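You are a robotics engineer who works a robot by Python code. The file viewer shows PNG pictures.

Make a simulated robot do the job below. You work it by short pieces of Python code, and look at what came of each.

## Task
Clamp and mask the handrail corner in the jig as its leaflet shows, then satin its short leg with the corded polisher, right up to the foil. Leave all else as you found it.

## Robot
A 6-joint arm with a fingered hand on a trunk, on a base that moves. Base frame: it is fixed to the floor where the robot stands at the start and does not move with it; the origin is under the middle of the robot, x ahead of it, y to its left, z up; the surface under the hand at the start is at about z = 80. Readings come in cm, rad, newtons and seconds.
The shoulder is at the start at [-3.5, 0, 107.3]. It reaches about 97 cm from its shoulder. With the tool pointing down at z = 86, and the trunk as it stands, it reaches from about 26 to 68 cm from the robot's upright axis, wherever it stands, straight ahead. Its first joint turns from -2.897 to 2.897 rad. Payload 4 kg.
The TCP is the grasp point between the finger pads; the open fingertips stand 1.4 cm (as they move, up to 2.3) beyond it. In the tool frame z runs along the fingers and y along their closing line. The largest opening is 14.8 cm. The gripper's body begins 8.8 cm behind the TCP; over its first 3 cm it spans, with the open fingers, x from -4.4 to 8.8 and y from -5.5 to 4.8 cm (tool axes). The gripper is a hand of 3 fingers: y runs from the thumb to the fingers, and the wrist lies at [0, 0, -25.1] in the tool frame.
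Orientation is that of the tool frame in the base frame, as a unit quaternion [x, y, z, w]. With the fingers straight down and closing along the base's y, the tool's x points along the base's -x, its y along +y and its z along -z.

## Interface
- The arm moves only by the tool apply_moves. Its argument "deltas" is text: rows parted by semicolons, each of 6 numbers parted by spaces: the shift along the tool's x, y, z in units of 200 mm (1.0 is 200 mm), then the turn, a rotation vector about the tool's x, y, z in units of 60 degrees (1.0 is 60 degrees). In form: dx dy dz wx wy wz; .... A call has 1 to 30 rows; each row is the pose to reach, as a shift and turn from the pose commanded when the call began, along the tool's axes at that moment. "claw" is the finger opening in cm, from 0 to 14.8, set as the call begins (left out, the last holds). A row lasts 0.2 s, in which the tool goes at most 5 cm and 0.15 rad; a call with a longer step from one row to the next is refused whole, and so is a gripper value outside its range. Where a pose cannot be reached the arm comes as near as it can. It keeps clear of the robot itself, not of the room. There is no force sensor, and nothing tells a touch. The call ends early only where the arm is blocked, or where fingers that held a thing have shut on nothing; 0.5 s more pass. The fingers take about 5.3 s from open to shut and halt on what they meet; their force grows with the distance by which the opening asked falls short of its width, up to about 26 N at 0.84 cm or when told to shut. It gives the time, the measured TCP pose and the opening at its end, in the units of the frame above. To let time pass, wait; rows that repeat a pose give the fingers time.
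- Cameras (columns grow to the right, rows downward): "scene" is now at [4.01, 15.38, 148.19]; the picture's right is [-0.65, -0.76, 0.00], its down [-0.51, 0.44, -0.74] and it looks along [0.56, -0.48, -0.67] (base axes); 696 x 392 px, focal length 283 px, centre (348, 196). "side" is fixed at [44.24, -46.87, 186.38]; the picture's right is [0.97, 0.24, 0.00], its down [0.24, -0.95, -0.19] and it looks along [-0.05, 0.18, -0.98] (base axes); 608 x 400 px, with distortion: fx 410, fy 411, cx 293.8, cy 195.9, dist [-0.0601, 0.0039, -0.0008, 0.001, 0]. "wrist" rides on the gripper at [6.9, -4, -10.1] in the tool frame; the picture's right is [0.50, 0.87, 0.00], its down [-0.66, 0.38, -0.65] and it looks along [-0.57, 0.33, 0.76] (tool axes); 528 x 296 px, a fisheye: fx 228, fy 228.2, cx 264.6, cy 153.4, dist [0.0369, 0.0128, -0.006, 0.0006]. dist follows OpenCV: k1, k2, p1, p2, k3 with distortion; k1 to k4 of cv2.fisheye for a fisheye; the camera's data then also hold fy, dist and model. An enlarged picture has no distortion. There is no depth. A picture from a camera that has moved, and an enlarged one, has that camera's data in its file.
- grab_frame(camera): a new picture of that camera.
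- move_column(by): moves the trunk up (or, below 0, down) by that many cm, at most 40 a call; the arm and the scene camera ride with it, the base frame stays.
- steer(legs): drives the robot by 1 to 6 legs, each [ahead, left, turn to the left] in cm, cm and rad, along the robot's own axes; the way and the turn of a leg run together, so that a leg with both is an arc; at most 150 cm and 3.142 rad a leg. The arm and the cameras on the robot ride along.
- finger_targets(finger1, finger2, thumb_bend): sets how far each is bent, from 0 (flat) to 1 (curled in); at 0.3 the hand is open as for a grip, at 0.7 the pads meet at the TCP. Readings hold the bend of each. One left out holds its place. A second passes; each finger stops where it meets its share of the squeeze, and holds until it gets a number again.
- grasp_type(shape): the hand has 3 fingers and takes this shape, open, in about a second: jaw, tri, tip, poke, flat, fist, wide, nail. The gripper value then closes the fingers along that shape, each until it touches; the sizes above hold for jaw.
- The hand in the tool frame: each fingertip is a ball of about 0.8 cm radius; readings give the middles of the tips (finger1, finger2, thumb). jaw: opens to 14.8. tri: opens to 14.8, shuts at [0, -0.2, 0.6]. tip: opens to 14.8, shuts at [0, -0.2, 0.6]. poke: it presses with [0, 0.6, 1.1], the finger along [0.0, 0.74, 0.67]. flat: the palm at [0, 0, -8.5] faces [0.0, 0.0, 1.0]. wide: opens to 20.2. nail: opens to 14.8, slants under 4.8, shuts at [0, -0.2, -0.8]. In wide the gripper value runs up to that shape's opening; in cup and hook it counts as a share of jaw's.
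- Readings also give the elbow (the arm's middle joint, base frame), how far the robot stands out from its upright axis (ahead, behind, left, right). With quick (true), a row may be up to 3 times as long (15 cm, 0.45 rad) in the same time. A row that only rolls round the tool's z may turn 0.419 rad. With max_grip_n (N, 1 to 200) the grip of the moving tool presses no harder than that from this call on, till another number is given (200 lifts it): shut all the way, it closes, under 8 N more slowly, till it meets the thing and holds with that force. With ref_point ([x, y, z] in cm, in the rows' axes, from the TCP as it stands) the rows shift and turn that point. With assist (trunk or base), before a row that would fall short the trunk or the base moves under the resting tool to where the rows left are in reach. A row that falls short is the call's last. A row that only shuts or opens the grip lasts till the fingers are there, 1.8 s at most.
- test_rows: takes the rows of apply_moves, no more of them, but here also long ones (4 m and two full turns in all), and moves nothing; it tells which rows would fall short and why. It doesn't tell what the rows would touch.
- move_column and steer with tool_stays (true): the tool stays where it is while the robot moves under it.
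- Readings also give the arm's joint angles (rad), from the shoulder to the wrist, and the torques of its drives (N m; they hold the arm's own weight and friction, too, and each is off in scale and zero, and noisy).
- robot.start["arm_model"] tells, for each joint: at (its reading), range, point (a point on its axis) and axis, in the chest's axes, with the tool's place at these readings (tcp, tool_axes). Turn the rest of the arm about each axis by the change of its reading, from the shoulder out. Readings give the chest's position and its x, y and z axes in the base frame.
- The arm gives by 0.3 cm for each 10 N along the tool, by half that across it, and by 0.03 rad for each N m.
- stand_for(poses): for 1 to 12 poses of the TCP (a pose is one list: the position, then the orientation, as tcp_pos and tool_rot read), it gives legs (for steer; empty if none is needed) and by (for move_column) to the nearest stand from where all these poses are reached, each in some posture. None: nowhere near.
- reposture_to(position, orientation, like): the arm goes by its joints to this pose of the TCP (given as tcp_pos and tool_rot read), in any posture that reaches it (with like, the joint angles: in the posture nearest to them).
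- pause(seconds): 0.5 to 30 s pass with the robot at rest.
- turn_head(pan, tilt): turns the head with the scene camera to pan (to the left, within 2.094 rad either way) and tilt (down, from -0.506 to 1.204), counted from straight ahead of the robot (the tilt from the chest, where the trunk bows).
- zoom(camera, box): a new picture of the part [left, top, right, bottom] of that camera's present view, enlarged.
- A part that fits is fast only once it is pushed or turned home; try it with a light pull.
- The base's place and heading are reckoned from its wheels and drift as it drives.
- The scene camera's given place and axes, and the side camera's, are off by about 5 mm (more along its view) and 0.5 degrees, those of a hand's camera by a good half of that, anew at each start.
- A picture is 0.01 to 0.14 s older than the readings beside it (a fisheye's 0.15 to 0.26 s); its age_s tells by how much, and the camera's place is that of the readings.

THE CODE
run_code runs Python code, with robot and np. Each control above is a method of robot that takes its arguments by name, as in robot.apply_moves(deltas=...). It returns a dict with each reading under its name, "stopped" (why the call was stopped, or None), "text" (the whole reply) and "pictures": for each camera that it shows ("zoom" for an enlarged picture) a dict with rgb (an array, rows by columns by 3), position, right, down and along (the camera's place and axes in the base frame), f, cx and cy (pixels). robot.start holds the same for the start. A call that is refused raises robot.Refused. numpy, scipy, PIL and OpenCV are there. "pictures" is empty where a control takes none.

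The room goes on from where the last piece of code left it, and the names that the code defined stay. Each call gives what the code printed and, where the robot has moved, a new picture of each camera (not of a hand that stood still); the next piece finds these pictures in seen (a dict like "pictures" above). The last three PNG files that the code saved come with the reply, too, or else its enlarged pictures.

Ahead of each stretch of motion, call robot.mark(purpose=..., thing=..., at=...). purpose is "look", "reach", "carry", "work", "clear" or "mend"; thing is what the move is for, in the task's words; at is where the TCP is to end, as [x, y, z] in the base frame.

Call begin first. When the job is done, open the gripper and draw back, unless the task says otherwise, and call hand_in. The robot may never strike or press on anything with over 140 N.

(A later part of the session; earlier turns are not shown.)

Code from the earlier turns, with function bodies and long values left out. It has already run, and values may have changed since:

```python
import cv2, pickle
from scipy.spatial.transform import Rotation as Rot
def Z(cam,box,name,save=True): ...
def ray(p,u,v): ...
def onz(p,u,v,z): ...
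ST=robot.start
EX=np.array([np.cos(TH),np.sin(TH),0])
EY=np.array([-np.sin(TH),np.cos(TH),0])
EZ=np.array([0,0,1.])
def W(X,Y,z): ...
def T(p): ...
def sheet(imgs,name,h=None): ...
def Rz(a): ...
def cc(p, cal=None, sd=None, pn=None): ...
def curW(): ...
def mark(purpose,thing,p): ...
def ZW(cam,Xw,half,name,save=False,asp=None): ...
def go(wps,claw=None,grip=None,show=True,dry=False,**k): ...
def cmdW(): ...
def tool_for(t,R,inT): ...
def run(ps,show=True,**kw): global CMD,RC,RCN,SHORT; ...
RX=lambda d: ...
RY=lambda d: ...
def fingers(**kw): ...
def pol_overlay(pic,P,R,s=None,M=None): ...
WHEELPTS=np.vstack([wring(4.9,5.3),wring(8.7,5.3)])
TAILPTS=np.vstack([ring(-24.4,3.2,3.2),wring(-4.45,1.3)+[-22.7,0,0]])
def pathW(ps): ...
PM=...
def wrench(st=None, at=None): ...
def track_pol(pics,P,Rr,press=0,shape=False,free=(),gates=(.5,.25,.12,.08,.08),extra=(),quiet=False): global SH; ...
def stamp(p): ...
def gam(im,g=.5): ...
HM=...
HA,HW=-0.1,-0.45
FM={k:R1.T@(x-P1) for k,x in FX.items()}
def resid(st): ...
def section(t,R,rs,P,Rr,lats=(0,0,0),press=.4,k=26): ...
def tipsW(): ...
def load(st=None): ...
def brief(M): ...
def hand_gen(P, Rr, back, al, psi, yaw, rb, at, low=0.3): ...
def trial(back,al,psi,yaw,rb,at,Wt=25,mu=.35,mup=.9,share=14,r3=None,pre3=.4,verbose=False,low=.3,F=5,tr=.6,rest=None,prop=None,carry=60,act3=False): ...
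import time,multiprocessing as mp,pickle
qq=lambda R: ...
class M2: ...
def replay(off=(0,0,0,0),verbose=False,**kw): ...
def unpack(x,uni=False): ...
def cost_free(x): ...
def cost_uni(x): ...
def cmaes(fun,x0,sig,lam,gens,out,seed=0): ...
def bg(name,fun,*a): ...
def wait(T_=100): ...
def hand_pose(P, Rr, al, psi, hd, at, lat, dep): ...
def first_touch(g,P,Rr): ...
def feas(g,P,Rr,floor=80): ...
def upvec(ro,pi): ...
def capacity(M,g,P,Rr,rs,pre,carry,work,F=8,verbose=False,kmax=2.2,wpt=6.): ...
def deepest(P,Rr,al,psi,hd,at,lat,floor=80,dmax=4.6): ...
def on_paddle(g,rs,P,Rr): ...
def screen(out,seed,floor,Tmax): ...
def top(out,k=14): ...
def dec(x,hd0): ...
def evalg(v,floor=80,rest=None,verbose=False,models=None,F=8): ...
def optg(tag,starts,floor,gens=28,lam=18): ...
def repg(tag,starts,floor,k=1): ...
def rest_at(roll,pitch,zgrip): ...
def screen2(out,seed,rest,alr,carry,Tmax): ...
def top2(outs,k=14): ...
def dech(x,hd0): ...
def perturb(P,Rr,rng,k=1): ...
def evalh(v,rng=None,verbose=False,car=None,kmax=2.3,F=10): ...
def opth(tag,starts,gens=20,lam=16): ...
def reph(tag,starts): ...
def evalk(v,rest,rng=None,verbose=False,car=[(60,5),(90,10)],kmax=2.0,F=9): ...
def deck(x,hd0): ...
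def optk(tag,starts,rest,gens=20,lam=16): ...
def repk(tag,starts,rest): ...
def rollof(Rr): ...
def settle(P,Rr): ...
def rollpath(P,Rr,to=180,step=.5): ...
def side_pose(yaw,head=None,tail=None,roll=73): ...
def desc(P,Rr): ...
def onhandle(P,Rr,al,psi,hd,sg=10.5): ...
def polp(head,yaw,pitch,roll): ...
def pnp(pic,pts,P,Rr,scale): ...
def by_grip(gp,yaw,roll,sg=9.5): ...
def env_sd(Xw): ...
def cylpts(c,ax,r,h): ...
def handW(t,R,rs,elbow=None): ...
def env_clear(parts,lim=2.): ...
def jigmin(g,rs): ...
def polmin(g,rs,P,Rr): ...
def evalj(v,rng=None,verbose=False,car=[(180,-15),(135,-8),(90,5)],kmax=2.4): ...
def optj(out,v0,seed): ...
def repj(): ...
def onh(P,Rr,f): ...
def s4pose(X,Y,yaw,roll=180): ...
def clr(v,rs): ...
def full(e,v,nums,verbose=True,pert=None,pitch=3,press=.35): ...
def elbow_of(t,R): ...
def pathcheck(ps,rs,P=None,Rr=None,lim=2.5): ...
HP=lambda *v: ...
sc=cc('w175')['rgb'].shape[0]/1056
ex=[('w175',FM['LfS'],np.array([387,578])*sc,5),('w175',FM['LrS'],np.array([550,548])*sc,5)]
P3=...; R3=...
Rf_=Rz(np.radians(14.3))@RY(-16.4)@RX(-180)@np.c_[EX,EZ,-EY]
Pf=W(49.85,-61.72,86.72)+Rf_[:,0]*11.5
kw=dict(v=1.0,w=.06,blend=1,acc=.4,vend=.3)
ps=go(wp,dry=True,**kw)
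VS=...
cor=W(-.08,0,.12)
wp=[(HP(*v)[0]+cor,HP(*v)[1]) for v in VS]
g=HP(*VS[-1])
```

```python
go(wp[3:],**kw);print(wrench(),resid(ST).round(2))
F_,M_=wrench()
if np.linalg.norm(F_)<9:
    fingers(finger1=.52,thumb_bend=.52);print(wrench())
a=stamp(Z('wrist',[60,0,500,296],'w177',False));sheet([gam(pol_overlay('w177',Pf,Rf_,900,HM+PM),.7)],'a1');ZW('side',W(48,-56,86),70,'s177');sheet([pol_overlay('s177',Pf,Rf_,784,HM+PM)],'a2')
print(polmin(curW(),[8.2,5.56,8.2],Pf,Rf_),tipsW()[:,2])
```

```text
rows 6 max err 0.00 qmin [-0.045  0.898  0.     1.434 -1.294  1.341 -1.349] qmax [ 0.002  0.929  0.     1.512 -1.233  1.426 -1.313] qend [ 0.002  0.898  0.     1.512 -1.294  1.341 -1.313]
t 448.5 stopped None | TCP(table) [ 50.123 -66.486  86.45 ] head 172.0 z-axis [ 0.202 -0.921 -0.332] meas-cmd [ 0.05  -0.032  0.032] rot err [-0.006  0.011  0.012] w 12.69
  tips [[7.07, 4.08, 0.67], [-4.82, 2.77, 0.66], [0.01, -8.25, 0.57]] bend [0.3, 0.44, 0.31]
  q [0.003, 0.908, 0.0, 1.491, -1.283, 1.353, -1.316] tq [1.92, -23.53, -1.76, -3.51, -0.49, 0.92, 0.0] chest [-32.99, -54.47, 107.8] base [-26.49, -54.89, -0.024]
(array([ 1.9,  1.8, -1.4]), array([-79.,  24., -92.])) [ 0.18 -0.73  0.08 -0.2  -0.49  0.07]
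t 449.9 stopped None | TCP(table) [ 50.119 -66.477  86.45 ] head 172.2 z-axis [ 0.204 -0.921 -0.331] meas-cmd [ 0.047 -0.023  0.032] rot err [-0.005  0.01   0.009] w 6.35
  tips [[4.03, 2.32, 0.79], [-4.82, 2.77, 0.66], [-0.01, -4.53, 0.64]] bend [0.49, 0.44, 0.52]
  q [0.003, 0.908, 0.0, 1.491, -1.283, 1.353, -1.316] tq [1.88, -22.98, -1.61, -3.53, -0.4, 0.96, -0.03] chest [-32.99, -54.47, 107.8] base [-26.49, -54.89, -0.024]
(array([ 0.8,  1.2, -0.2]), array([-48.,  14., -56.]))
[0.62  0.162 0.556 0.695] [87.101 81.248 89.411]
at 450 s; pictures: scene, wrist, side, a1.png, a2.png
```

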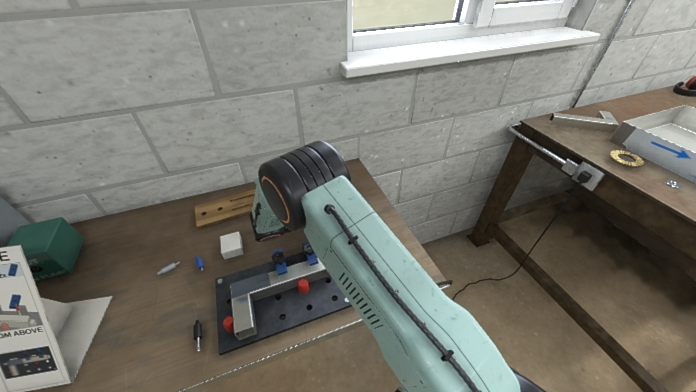

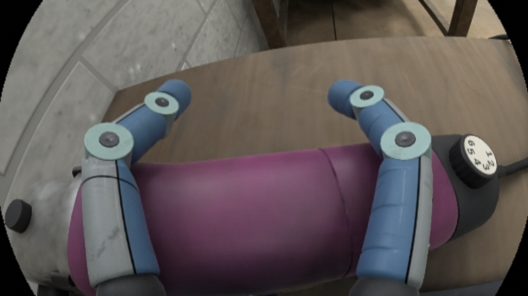

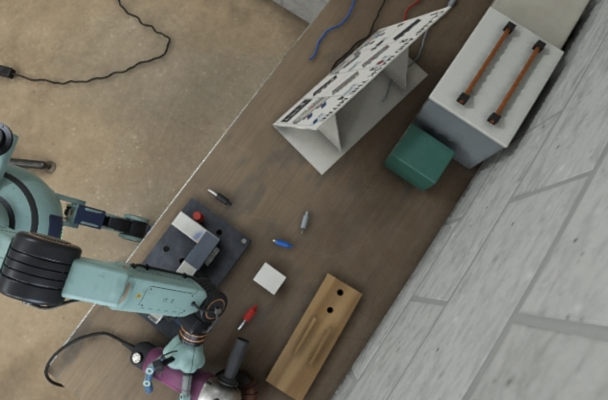

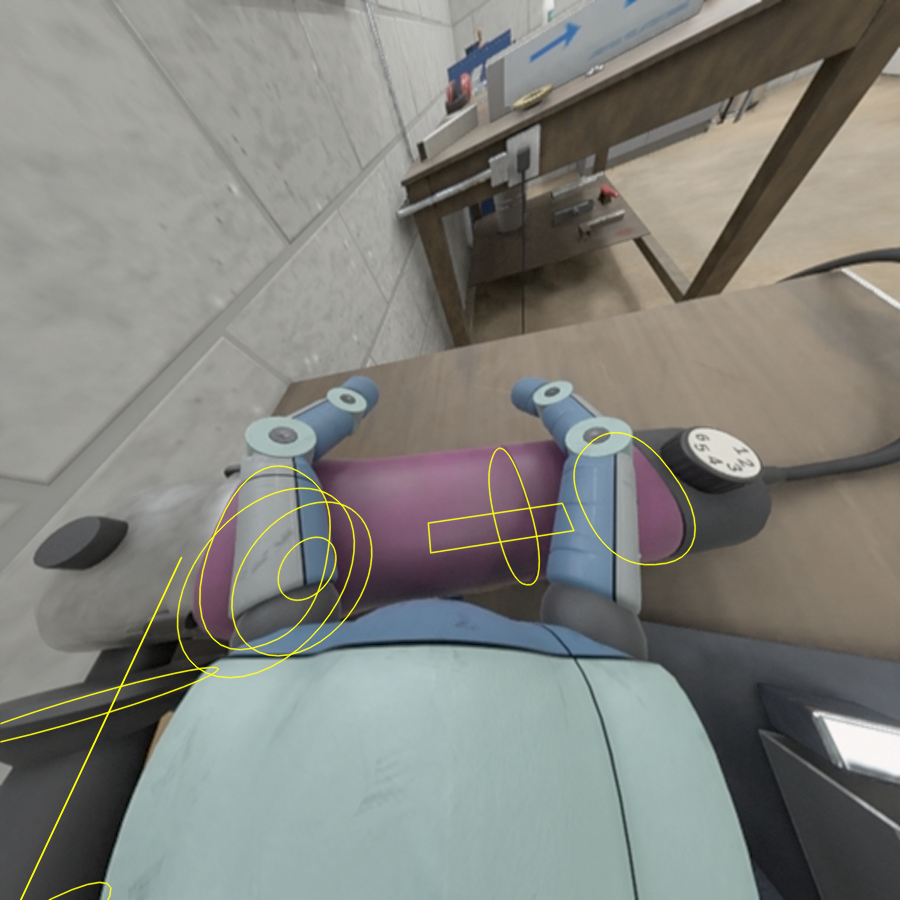

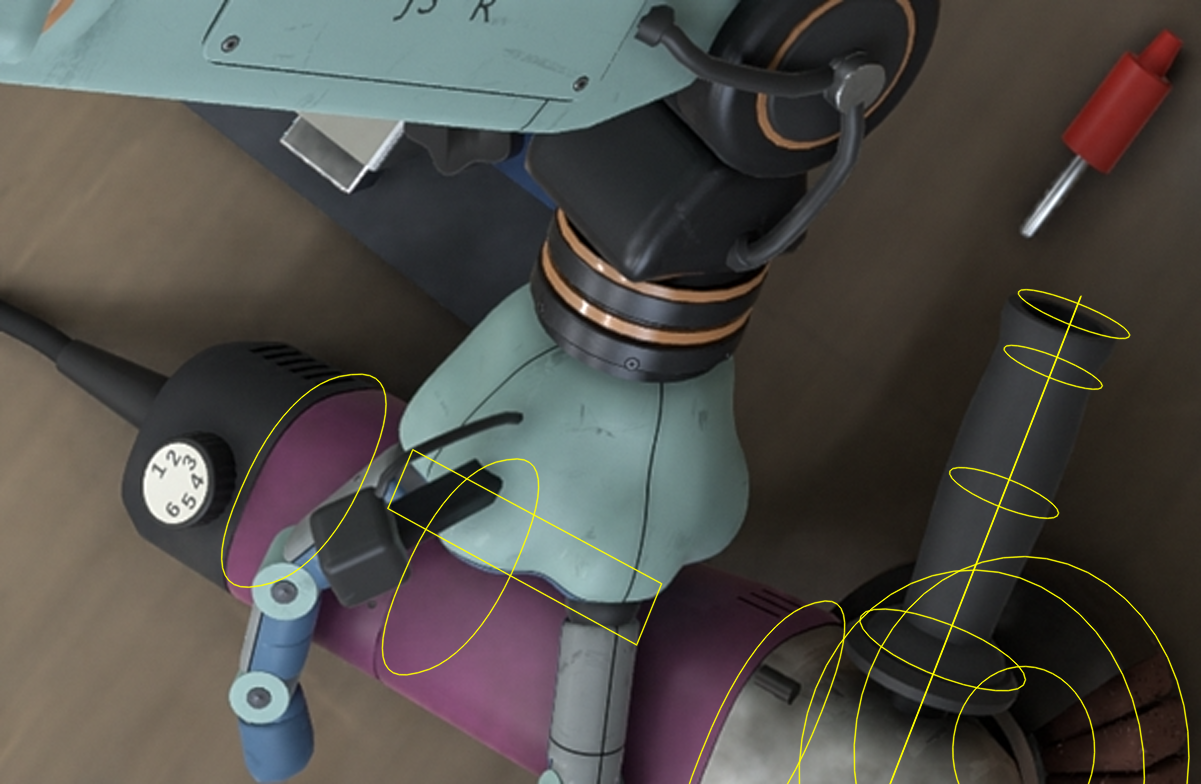

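```python
p,Rcm=cmdW();piv=Pf-Rf_[:,0]*11.5;ah=Rf_[:,0]*[1,1,0];ah/=np.linalg.norm(ah)
def lifted(dz,ro): Q=Rot.from_rotvec(ah*np.radians(ro)).as_matrix();return piv+Q@(p-piv)+EZ*dz,Q@Rcm
wp=[lifted(1.5,2),lifted(4.5,12)];print([T(g[0]-g[1][:,2]*25.1) for g in wp])
t,R=curW();PIN=(R.T@(Pf-t),R.T@Rf_)
mark('carry','corded polisher',W(16,-39,86))
fingers(finger1=.76,finger2=.70,thumb_bend=.76);print(wrench())
go(wp,v=.8,w=.05,acc=.25,vend=.15);print(wrench())
def looks(tag,c=None,half=75):
    t,R=curW();Pe,Re=t+R@PIN[0],R@PIN[1];c=Pe-Re[:,0]*9 if c is None else c
    stamp(Z('wrist',[60,0,500,296],'w'+tag,False));sheet([gam(pol_overlay('w'+tag,Pe,Re,900,HM+PM),.8)],'a1');ZW('side',c,half,'s'+tag);sheet([pol_overlay('s'+tag,Pe,Re,700,HM+PM)],'a2');ZW('scene',c,half*1.2,'c'+tag);sheet([pol_overlay('c'+tag,Pe,Re,700,HM+PM)],'a3');print(desc(Pe,Re));return Pe,Re
Pc,Rc=looks('178');load()
```

```text
[array([ 44.78, -43.7 ,  96.97]), array([ 45.226, -45.448, 103.087])]
t 451.2 stopped None | TCP(table) [ 50.171 -66.864  86.83 ] head 171.6 z-axis [ 0.203 -0.921 -0.332] meas-cmd [ 0.101 -0.409  0.412] rot err [-0.006  0.01   0.022] w 1.22
  tips [[1.59, 0.72, 0.32], [-4.62, 2.93, 1.08], [-0.01, -1.37, 0.68]] bend [0.66, 0.44, 0.68]
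  q [0.007, 0.899, 0.0, 1.496, -1.286, 1.351, -1.311] tq [-4.15, -16.46, -1.5, -1.71, 1.25, -2.07, -0.32] chest [-33.17, -54.63, 107.62] base [-26.49, -54.9, -0.024]
(array([ 1.4, -8. , 12.1]), array([-24., -12., -54.]))
rows 10 max err 0.00 qmin [-0.     0.727  0.     1.508 -1.288  1.194 -1.483] qmax [ 0.036  0.893  0.     1.566 -1.145  1.342 -1.322] qend [ 0.036  0.727  0.     1.566 -1.145  1.194 -1.483]
t 454.6 stopped None | TCP(table) [ 50.128 -66.388  89.85 ] head 163.9 z-axis [ 0.182 -0.838 -0.513] meas-cmd [ 0.097 -0.092 -0.11 ] rot err [ 0.001  0.015 -0.011] w 0.1
  tips [[1.13, 0.48, 0.21], [-4.94, 3.91, 0.9], [-0.01, -0.49, 0.65]] bend [0.69, 0.41, 0.7]
  q [0.037, 0.737, 0.0, 1.559, -1.145, 1.208, -1.492] tq [2.12, -35.85, -1.56, -10.66, -2.7, 3.61, 0.87] chest [-32.92, -54.71, 107.74] base [-26.49, -54.89, -0.024]
(array([  0.4,  -0.7, -23.4]), array([-130.,   87.,   -5.]))
head [ 60.8 -59.6  94. ] grip [ 49.9 -61.8  91. ] tail [ 38.  -64.2  87.8] yaw 11.5 roll 168.0
vertical load -23.4 N at a -8.0 y 0.5 chi 1.3
at 458 s; pictures: scene, wrist, side, a1.png, a2.png, a3.png
```

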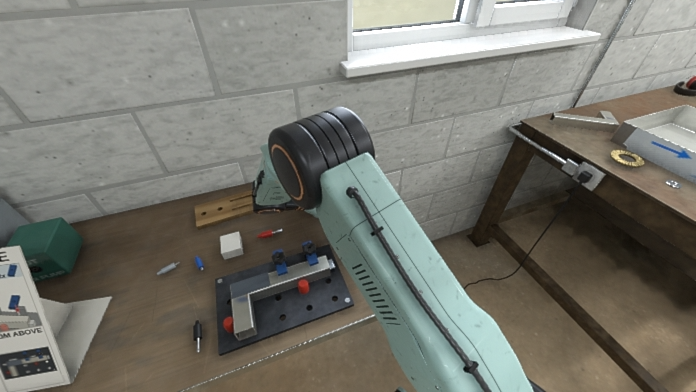

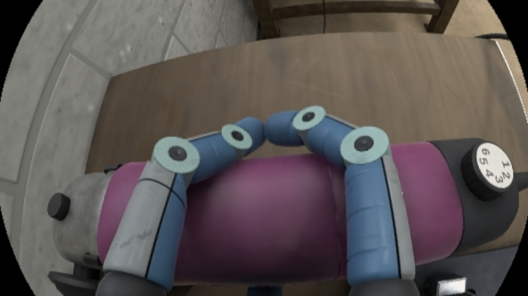

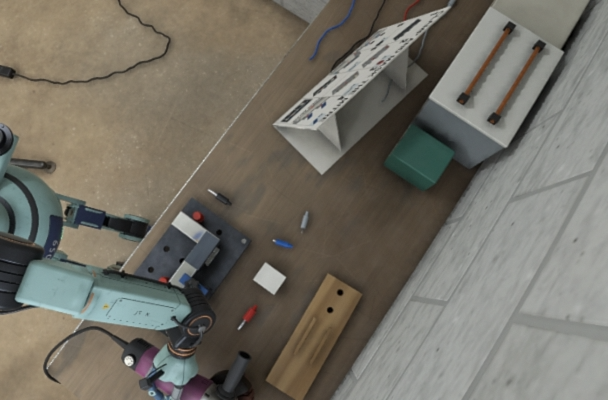

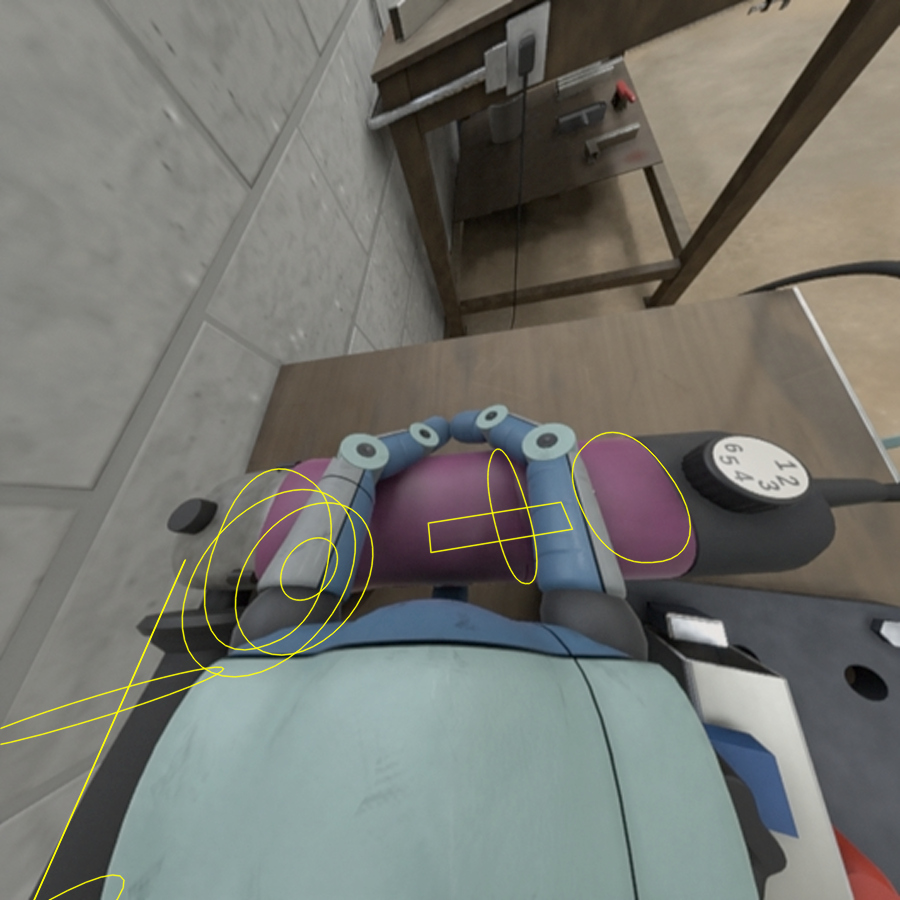

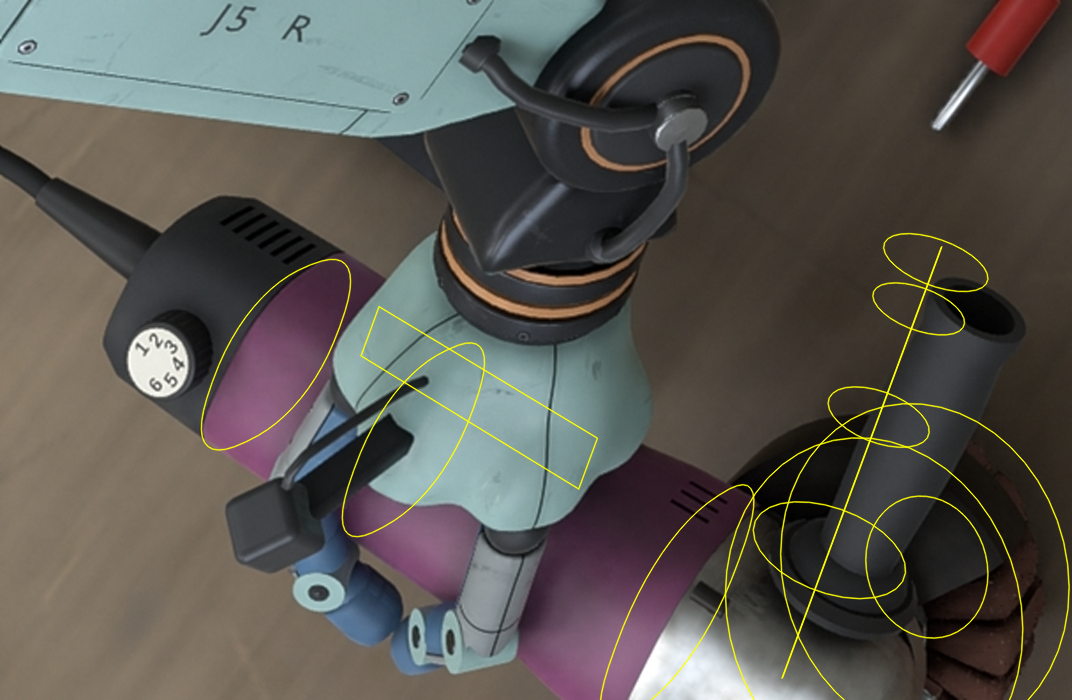

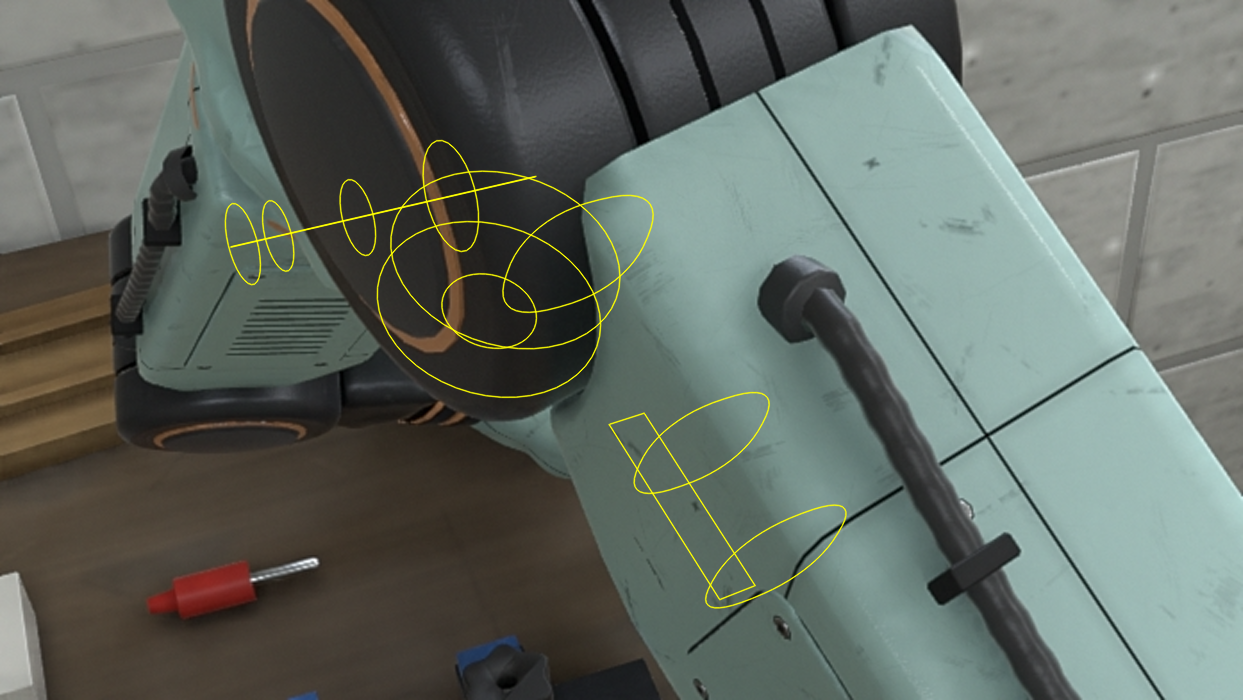

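```python
def px(n,uv,H): return np.array(uv)*cc(n)['rgb'].shape[0]/H
def tri2(obs):
    A=np.zeros((3,3));b=np.zeros(3);rs_=[]
    for n,uv,H in obs:
        o,d=ray(cc(n),*px(n,uv,H));Pm=(np.eye(3)-np.outer(d,d))*(3 if n[0]=='w' else 1);A+=Pm;b+=Pm@o;rs_.append((o,d))
    X=np.linalg.solve(A,b);return X,[round(float(np.linalg.norm(np.cross(X-o,d))),2) for o,d in rs_]
for nm,ob in [('dial',[('c174',(934,566),784),('s174',(147,404),784),('w176',(825,366),900)]),('lock',[('c174',(607,124),784),('s174',(740,714),784),('w174',(274,239),900)]),('htop',[('s174',(958,253),784),('w174',(386,521),900)])]:
    X,e=tri2(ob);print(nm,((X-Pf)@Rf_).round(2),e)
r=robot.grab_frame(camera='wrist');print(r.get('time_s'),r.get('fingertips'),r.get('tcp_pos'))
sheet([gam(r['pictures']['wrist']['rgb'],.8)],'a1',888)
```

```text
dial [-22.08  -3.85   0.18] [0.04, 0.09, 0.02]
lock [-0.19 -3.8   0.53] [0.19, 0.33, 0.15]
htop [-0.12 -0.83 13.57] [0.61, 0.2]
None None None
at 460 s; pictures: a1.png
```

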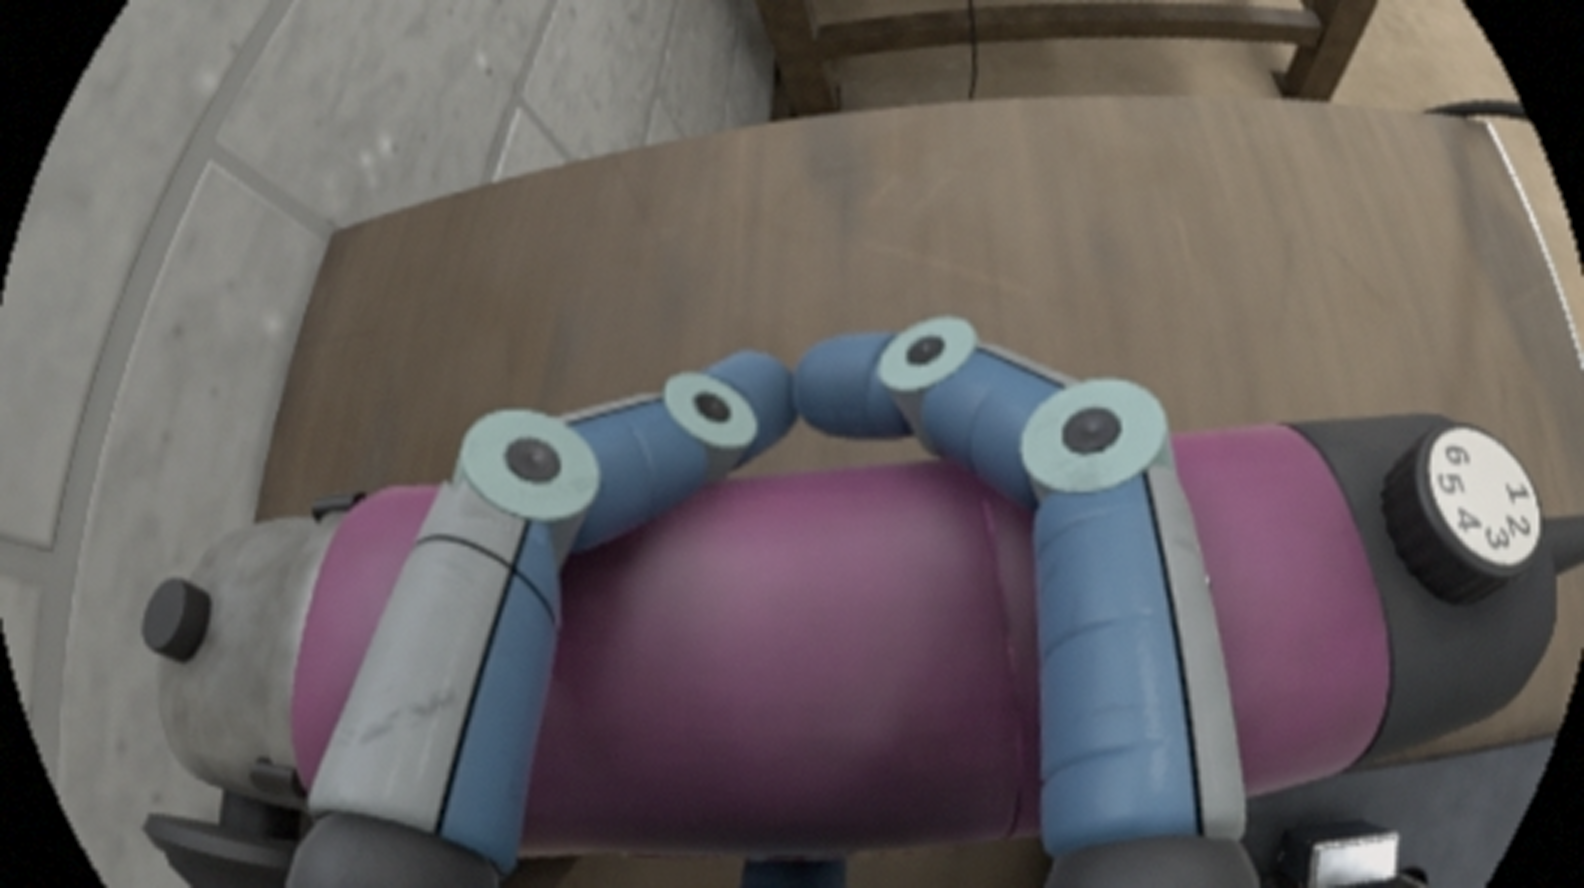

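```python
FM['dial']=np.array([-22.05,-3.85,0.]);FM['lock']=np.array([-.15,-3.8,0.]);FM['htop']=np.array([HA,HW,13.7])
ex=[('w178',FM['dial'],px('w178',(760,467),900),8),('w178',FM['lock'],px('w178',(187,515),900),8),('s178',FM['dial'],px('s178',(158,362),700),2),('s178',FM['htop'],px('s178',(976,310),700),2)]
Q=Rot.from_rotvec(np.cross(EZ,Rc[:,0])*np.radians(10)).as_matrix();c0=Pc-Rc[:,0]*11.5-EZ*1.1;R3=Q@Rc;P3=c0+R3[:,0]*11.5
P3,R3=track_pol(['w178'],P3,R3,press=.4,extra=ex,gates=(.9,.5,.25,.12,.08));print(desc(P3,R3),(P3+WHEELPTS@R3.T)[:,2].min())
def inh(P,Rr):
    t,R=curW();u=-Rr.T@R[:,2];c=(P-t)@R;a=R.T@Rr[:,0];k=-(c[:2]@a[:2])/(a[:2]@a[:2]);x=c+k*a
    print('alpha %.1f psi %.1f at %.1f dep %.1f'%(np.degrees(np.arctan2(u[2],u[1])),np.degrees(np.arcsin(u[0])),k,-x[2]),'tips',((tipsW()-P)@Rr).round(1).tolist());return R.T@(P-t),R.T@Rr
PIN=inh(P3,R3);Pc,Rc=P3,R3
z1=ZW('side',Pc+Rc[:,1]*7,30,'wh1');z2=ZW('side',Pc+Rc[:,1]*7,30,'wh2');sheet([gam(z1['rgb'],.6),gam(z2['rgb'],.6)],'a1',500)
sheet([pol_overlay('w178',P3,R3,700,HM+PM),pol_overlay('s178',P3,R3,700,HM+PM)],'a2',700)
tp=np.array(ST['fingertips']);sheet([section(*curW(),[1.2,6.2,.5],Pc,Rc,lats=(-.15,-.92,0))],'a3',620)
```

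```text
res 0.048 {'w178': [56, 2, 5]} axis@grip [ 49.36  -62.058  90.157] a [0.989 0.117 0.096] roll 166.0
head [ 61.  -60.7  91.3] grip [ 49.7 -62.   90.2] tail [ 37.3 -63.5  89. ] yaw 6.7 roll 166.0 81.51195700713677
alpha 107.3 psi -1.9 at -11.7 dep 3.9 tips [[-12.7, -1.2, -4.7], [-11.5, 5.5, -3.3], [-11.2, -0.8, -5.0]]
at 463 s; pictures: a1.png, a2.png, a3.png
```

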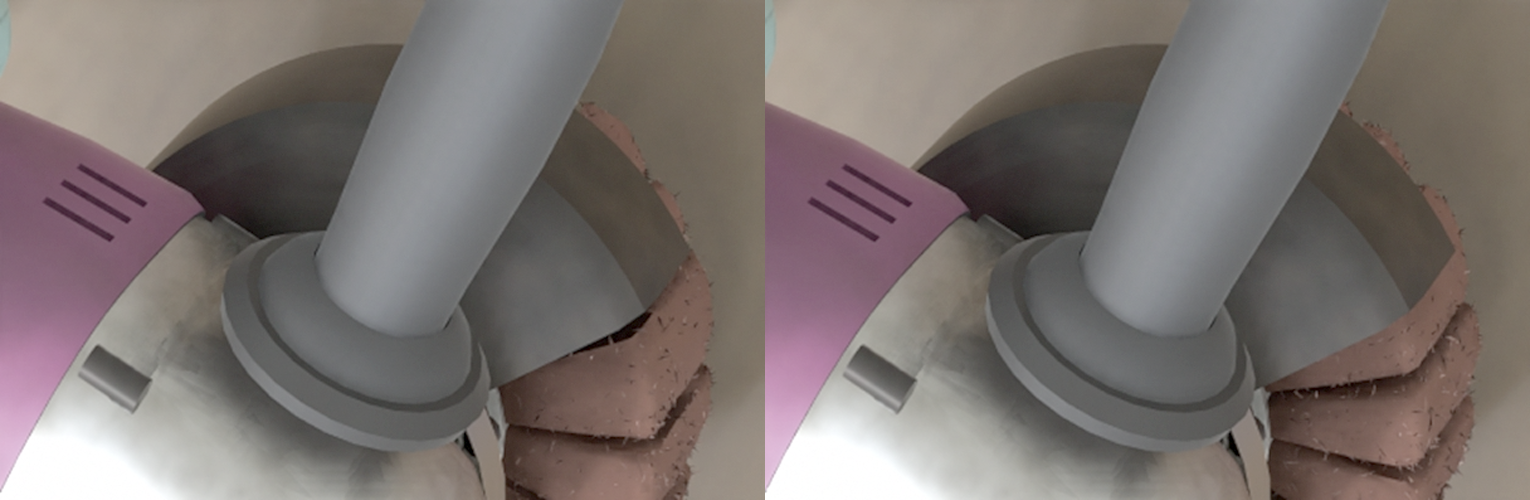

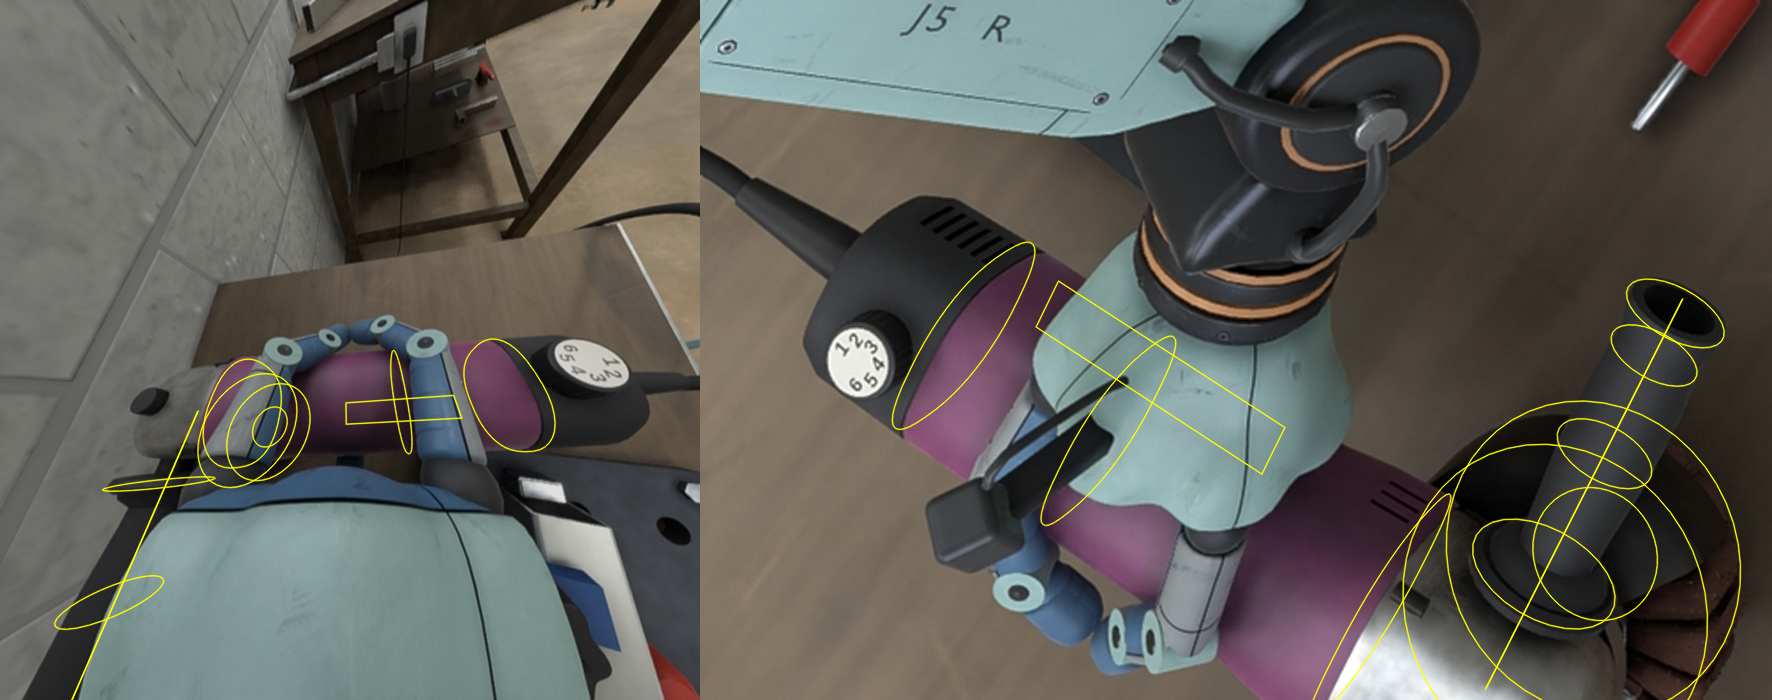

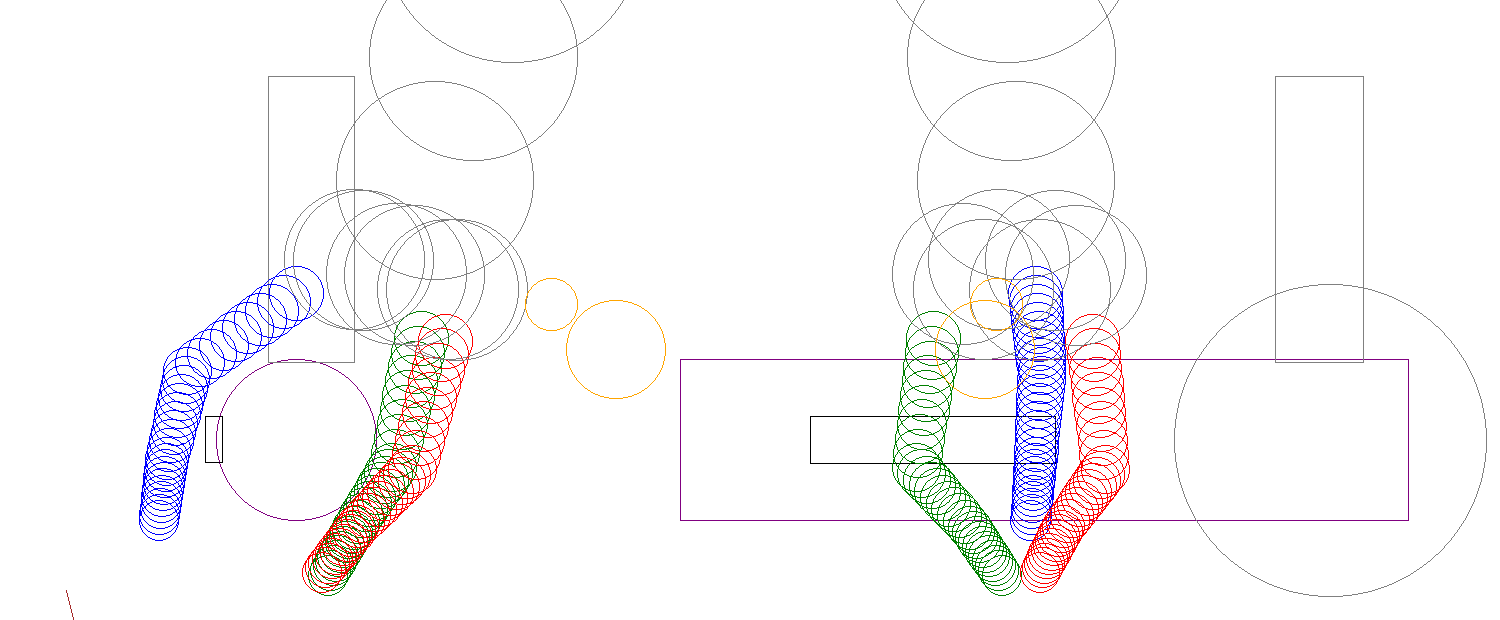

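```python
def polg(grip,yaw,pitch,roll):
    Q=Rz(np.radians(yaw))@RY(pitch)@RX(-roll)@np.c_[EX,EZ,-EY];return W(*grip)+Q[:,0]*11.5,Q
wp=[tool_for(*polg((49.7,-62.3,92.8),6,-5,155),PIN),tool_for(*polg((49.5,-63,92.8),5,-4,135),PIN),tool_for(*polg((49.3,-63.5,92),4,-4,117),PIN)]
ps=go(wp,dry=True,v=1.2,w=.075,acc=.3,vend=.25);assert min((t-R[:,2]*25.1)[2] for t,R in pathW(ps))>102
run(ps);print(wrench())
Pc,Rc=looks('179');load()
```

```text
rows 17 max err 0.00 qmin [ 0.039  0.531  0.     1.579 -1.135  0.724 -2.413] qmax [ 0.347  0.713  0.     1.616 -0.159  1.18  -1.488] qend [ 0.347  0.534  0.     1.615 -0.159  0.724 -2.413]
t 469.2 stopped None | TCP(table) [ 49.661 -66.202  88.47 ] head 144.7 z-axis [ 0.101 -0.161 -0.982] meas-cmd [ 0.007 -0.088 -0.004] rot err [-0.011  0.006  0.011] w 0.16
  tips [[1.14, 0.4, 0.12], [-4.91, 3.6, 0.85], [-0.03, -0.67, 0.75]] bend [0.7, 0.4, 0.7]
  q [0.349, 0.545, 0.0, 1.597, -0.155, 0.744, -2.41] tq [2.97, -35.39, -1.73, -12.69, 0.35, -1.29, 0.4] chest [-32.92, -54.71, 107.74] base [-26.49, -54.89, -0.024]
(array([  3.2,  -1.3, -24. ]), array([-76., 155.,  11.]))
head [ 60.8 -62.9  92.7] grip [ 49.4 -63.6  92. ] tail [ 36.9 -64.3  91.3] yaw 3.3 roll 116.8
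vertical load -23.8 N at a -8.1 y 3.2 chi 13.6
at 473 s; pictures: scene, wrist, side, a1.png, a2.png, a3.png
```

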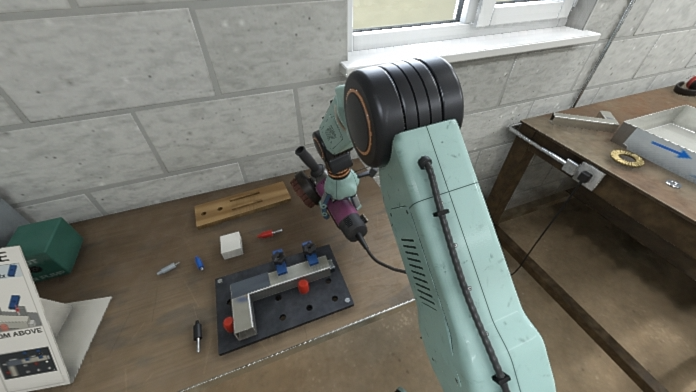

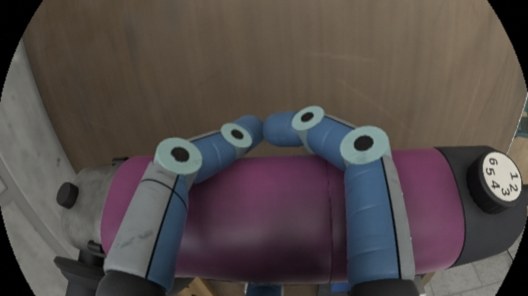

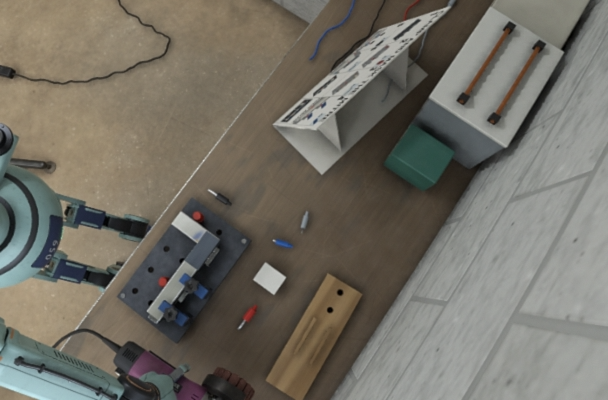

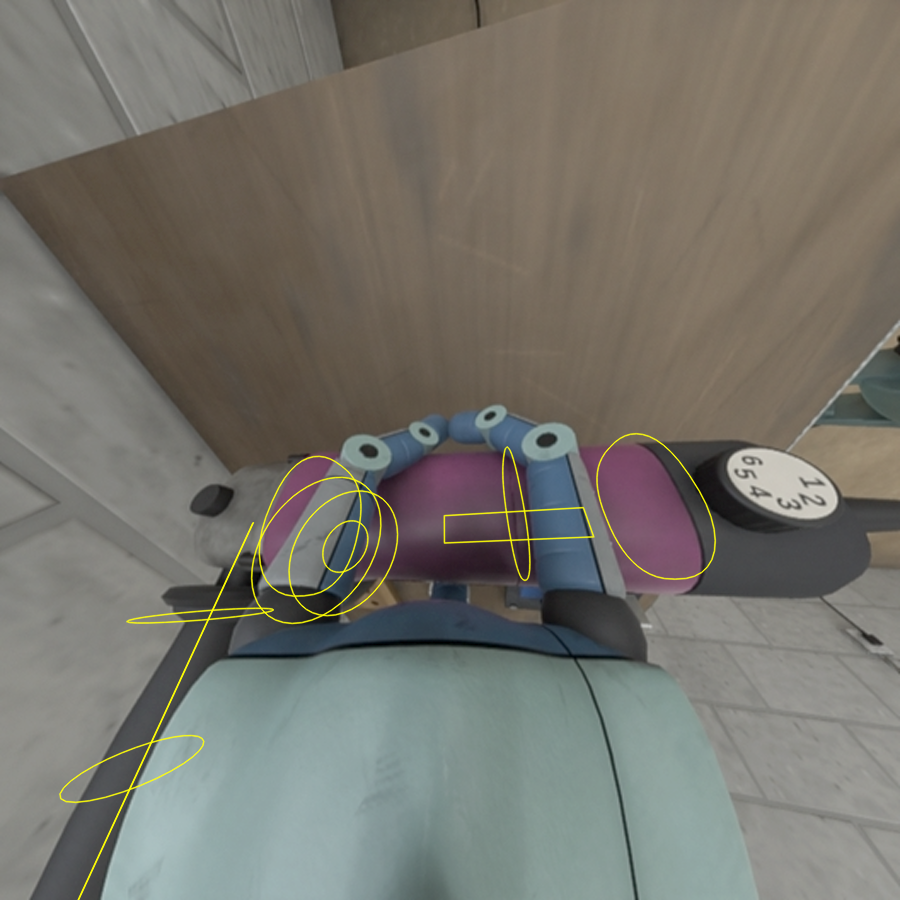

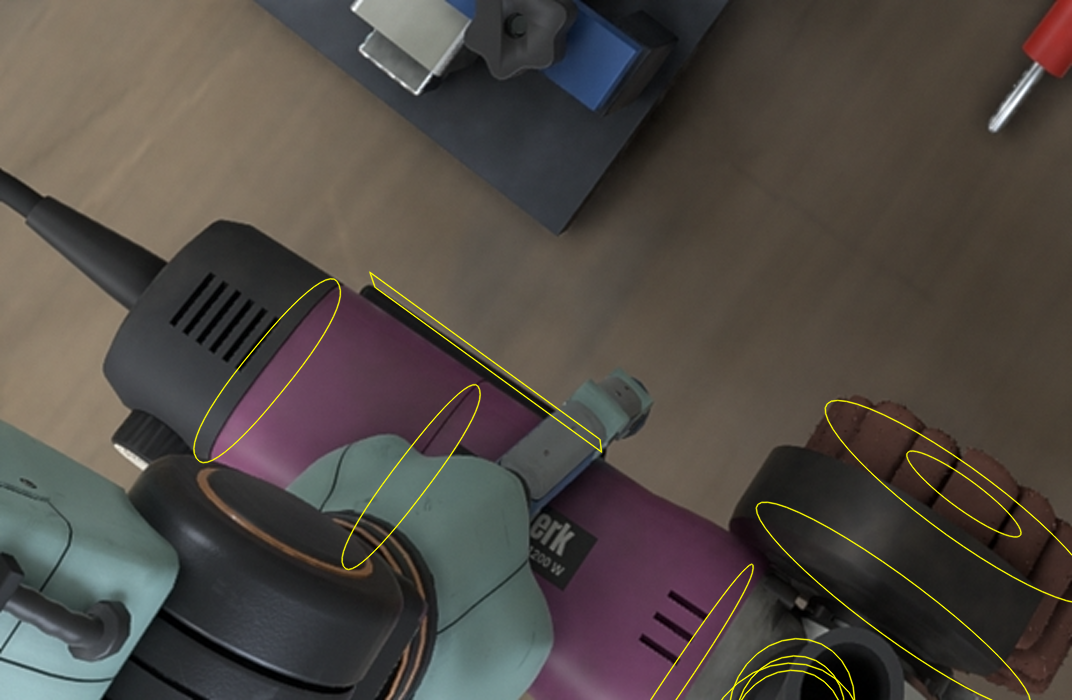

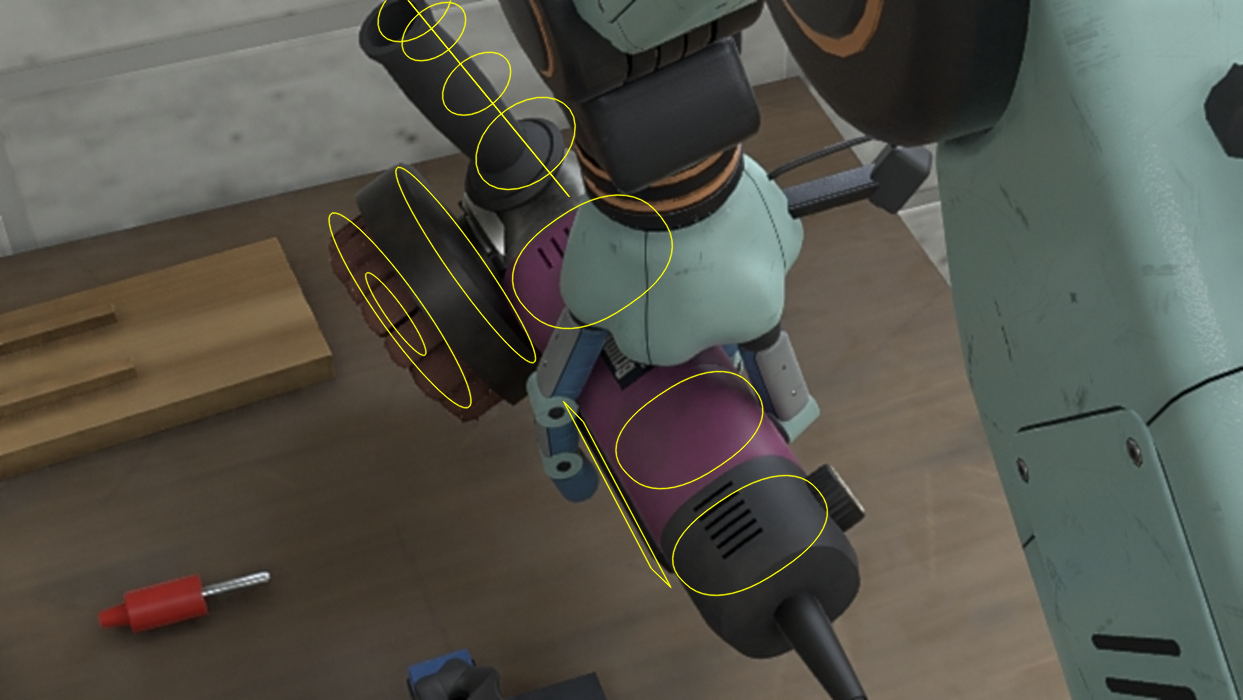

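```python
def dialpos(n,guess):
    im=cc(n)['rgb'].astype(float);H=im.shape[0];g=np.array(guess);r=int(H*.09);x0,y0=max(int(g[0])-r,0),max(int(g[1])-r,0);sub=im[y0:y0+2*r,x0:x0+2*r].mean(2)
    m=(sub>np.percentile(sub,97)*.78).astype(np.uint8);cs,_=cv2.findContours(m,cv2.RETR_EXTERNAL,cv2.CHAIN_APPROX_NONE)
    c=max(cs,key=lambda c:cv2.contourArea(c)*(cv2.pointPolygonTest(cv2.convexHull(c),(float(g[0]-x0),float(g[1]-y0)),True)>-H*.01));Mm=cv2.moments(cv2.convexHull(c));return np.array([x0+Mm['m10']/Mm['m00'],y0+Mm['m01']/Mm['m00']]),Mm['m00']
def lockpos(n,guess):
    im=cc(n)['rgb'].astype(float);H=im.shape[0];g=np.array(guess);r=int(H*.04);x0,y0=int(g[0])-r,int(g[1])-r;sub=cv2.GaussianBlur(im[y0:y0+2*r,x0:x0+2*r].mean(2),(0,0),.7)
    m=(sub<(np.percentile(sub,6)*.6+np.percentile(sub,55)*.4)).astype(np.uint8);cs,_=cv2.findContours(m,cv2.RETR_EXTERNAL,cv2.CHAIN_APPROX_NONE)
    c=max(cs,key=lambda c:cv2.pointPolygonTest(c,(float(r),float(r)),True));Mm=cv2.moments(c);return np.array([x0+Mm['m10']/Mm['m00'],y0+Mm['m01']/Mm['m00']]),Mm['m00']
time.sleep(1)
stamp(Z('wrist',[60,0,500,296],'w179b',False))
for n in ('w179','w179b'): print(cc(n)['rgb'].shape,dialpos(n,px(n,(783,482),900)),lockpos(n,px(n,(210,499),900)))
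print(dialpos('w178',px('w178',(760,467),900)),lockpos('w178',px('w178',(190,515),900)))
def spinning(cam='side'):
    t,R=curW();c=t+R@PIN[0]+R@PIN[1]@[1,7.5,-1];a=ZW(cam,c,22,'wh1')['rgb'].astype(float);b=ZW(cam,c,22,'wh2')['rgb'].astype(float);d=abs(cv2.GaussianBlur((a-b).mean(2),(0,0),3));return round(float(np.percentile(d,99)),1)
print('wheel change',spinning())
ex=[('w179',FM['dial'],px('w179',(783,482),900),8),('w179',FM['lock'],px('w179',(207,499),900),8),('c179',FM['htop'],px('c179',(392,25),700),.3)]
P3,R3=track_pol(['w179'],Pc,Rc,press=.4,extra=ex,gates=(.6,.3,.2,.12,.08));print(desc(P3,R3));inh(P3,R3)
P3,R3=track_pol(['w179','c179'],P3,R3,press=.4,extra=ex,gates=(.6,.3,.2,.12,.08));print(desc(P3,R3));PIN=inh(P3,R3);Pc,Rc=P3,R3
z=ZW('scene',Pc+Rc@[-11.5,4,0],26,'cz179');z2=ZW('side',Pc+Rc@[-11.5,4,0],26,'sz179');sheet([gam(z['rgb'],.65),gam(z2['rgb'],.65)],'a1',600);sheet([pol_overlay('c179',P3,R3,700,HM+PM)],'a2')
```

```text
(528, 528, 3) (array([458.613, 283.166]), 1768.0) (array([124.627, 293.381]), 310.5)
(528, 528, 3) (array([458.568, 283.157]), 1768.0) (array([124.686, 293.349]), 311.5)
(array([445.89 , 273.647]), 1329.0) (array([114.486, 304.325]), 297.0)
wheel change 60.9
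res 0.028 {'w179': [42, 1, 4]} axis@grip [ 49.107 -63.479  91.898] a [ 0.997  0.069 -0.016] roll 119.4
head [ 60.9 -62.7  91.7] grip [ 49.4 -63.5  91.9] tail [ 36.9 -64.3  92.1] yaw 4.0 roll 119.4
alpha 109.8 psi -6.0 at -11.8 dep 3.9 tips [[-12.4, -1.2, -4.8], [-10.9, 5.3, -3.0], [-10.8, -0.9, -5.1]]
res 0.067 {'w179': [70, 2, 4], 'c179': [76, 2, 42]} axis@grip [ 49.122 -63.358  91.928] a [ 0.998  0.066 -0.016] roll 118.4
head [ 60.9 -62.6  91.7] grip [ 49.4 -63.3  91.9] tail [ 37.  -64.2  92.1] yaw 3.8 roll 118.4
alpha 108.7 psi -6.1 at -11.8 dep 3.9 tips [[-12.4, -1.4, -4.8], [-10.9, 5.1, -3.2], [-10.8, -1.1, -5.2]]
at 478 s; pictures: a1.png, a2.png
```

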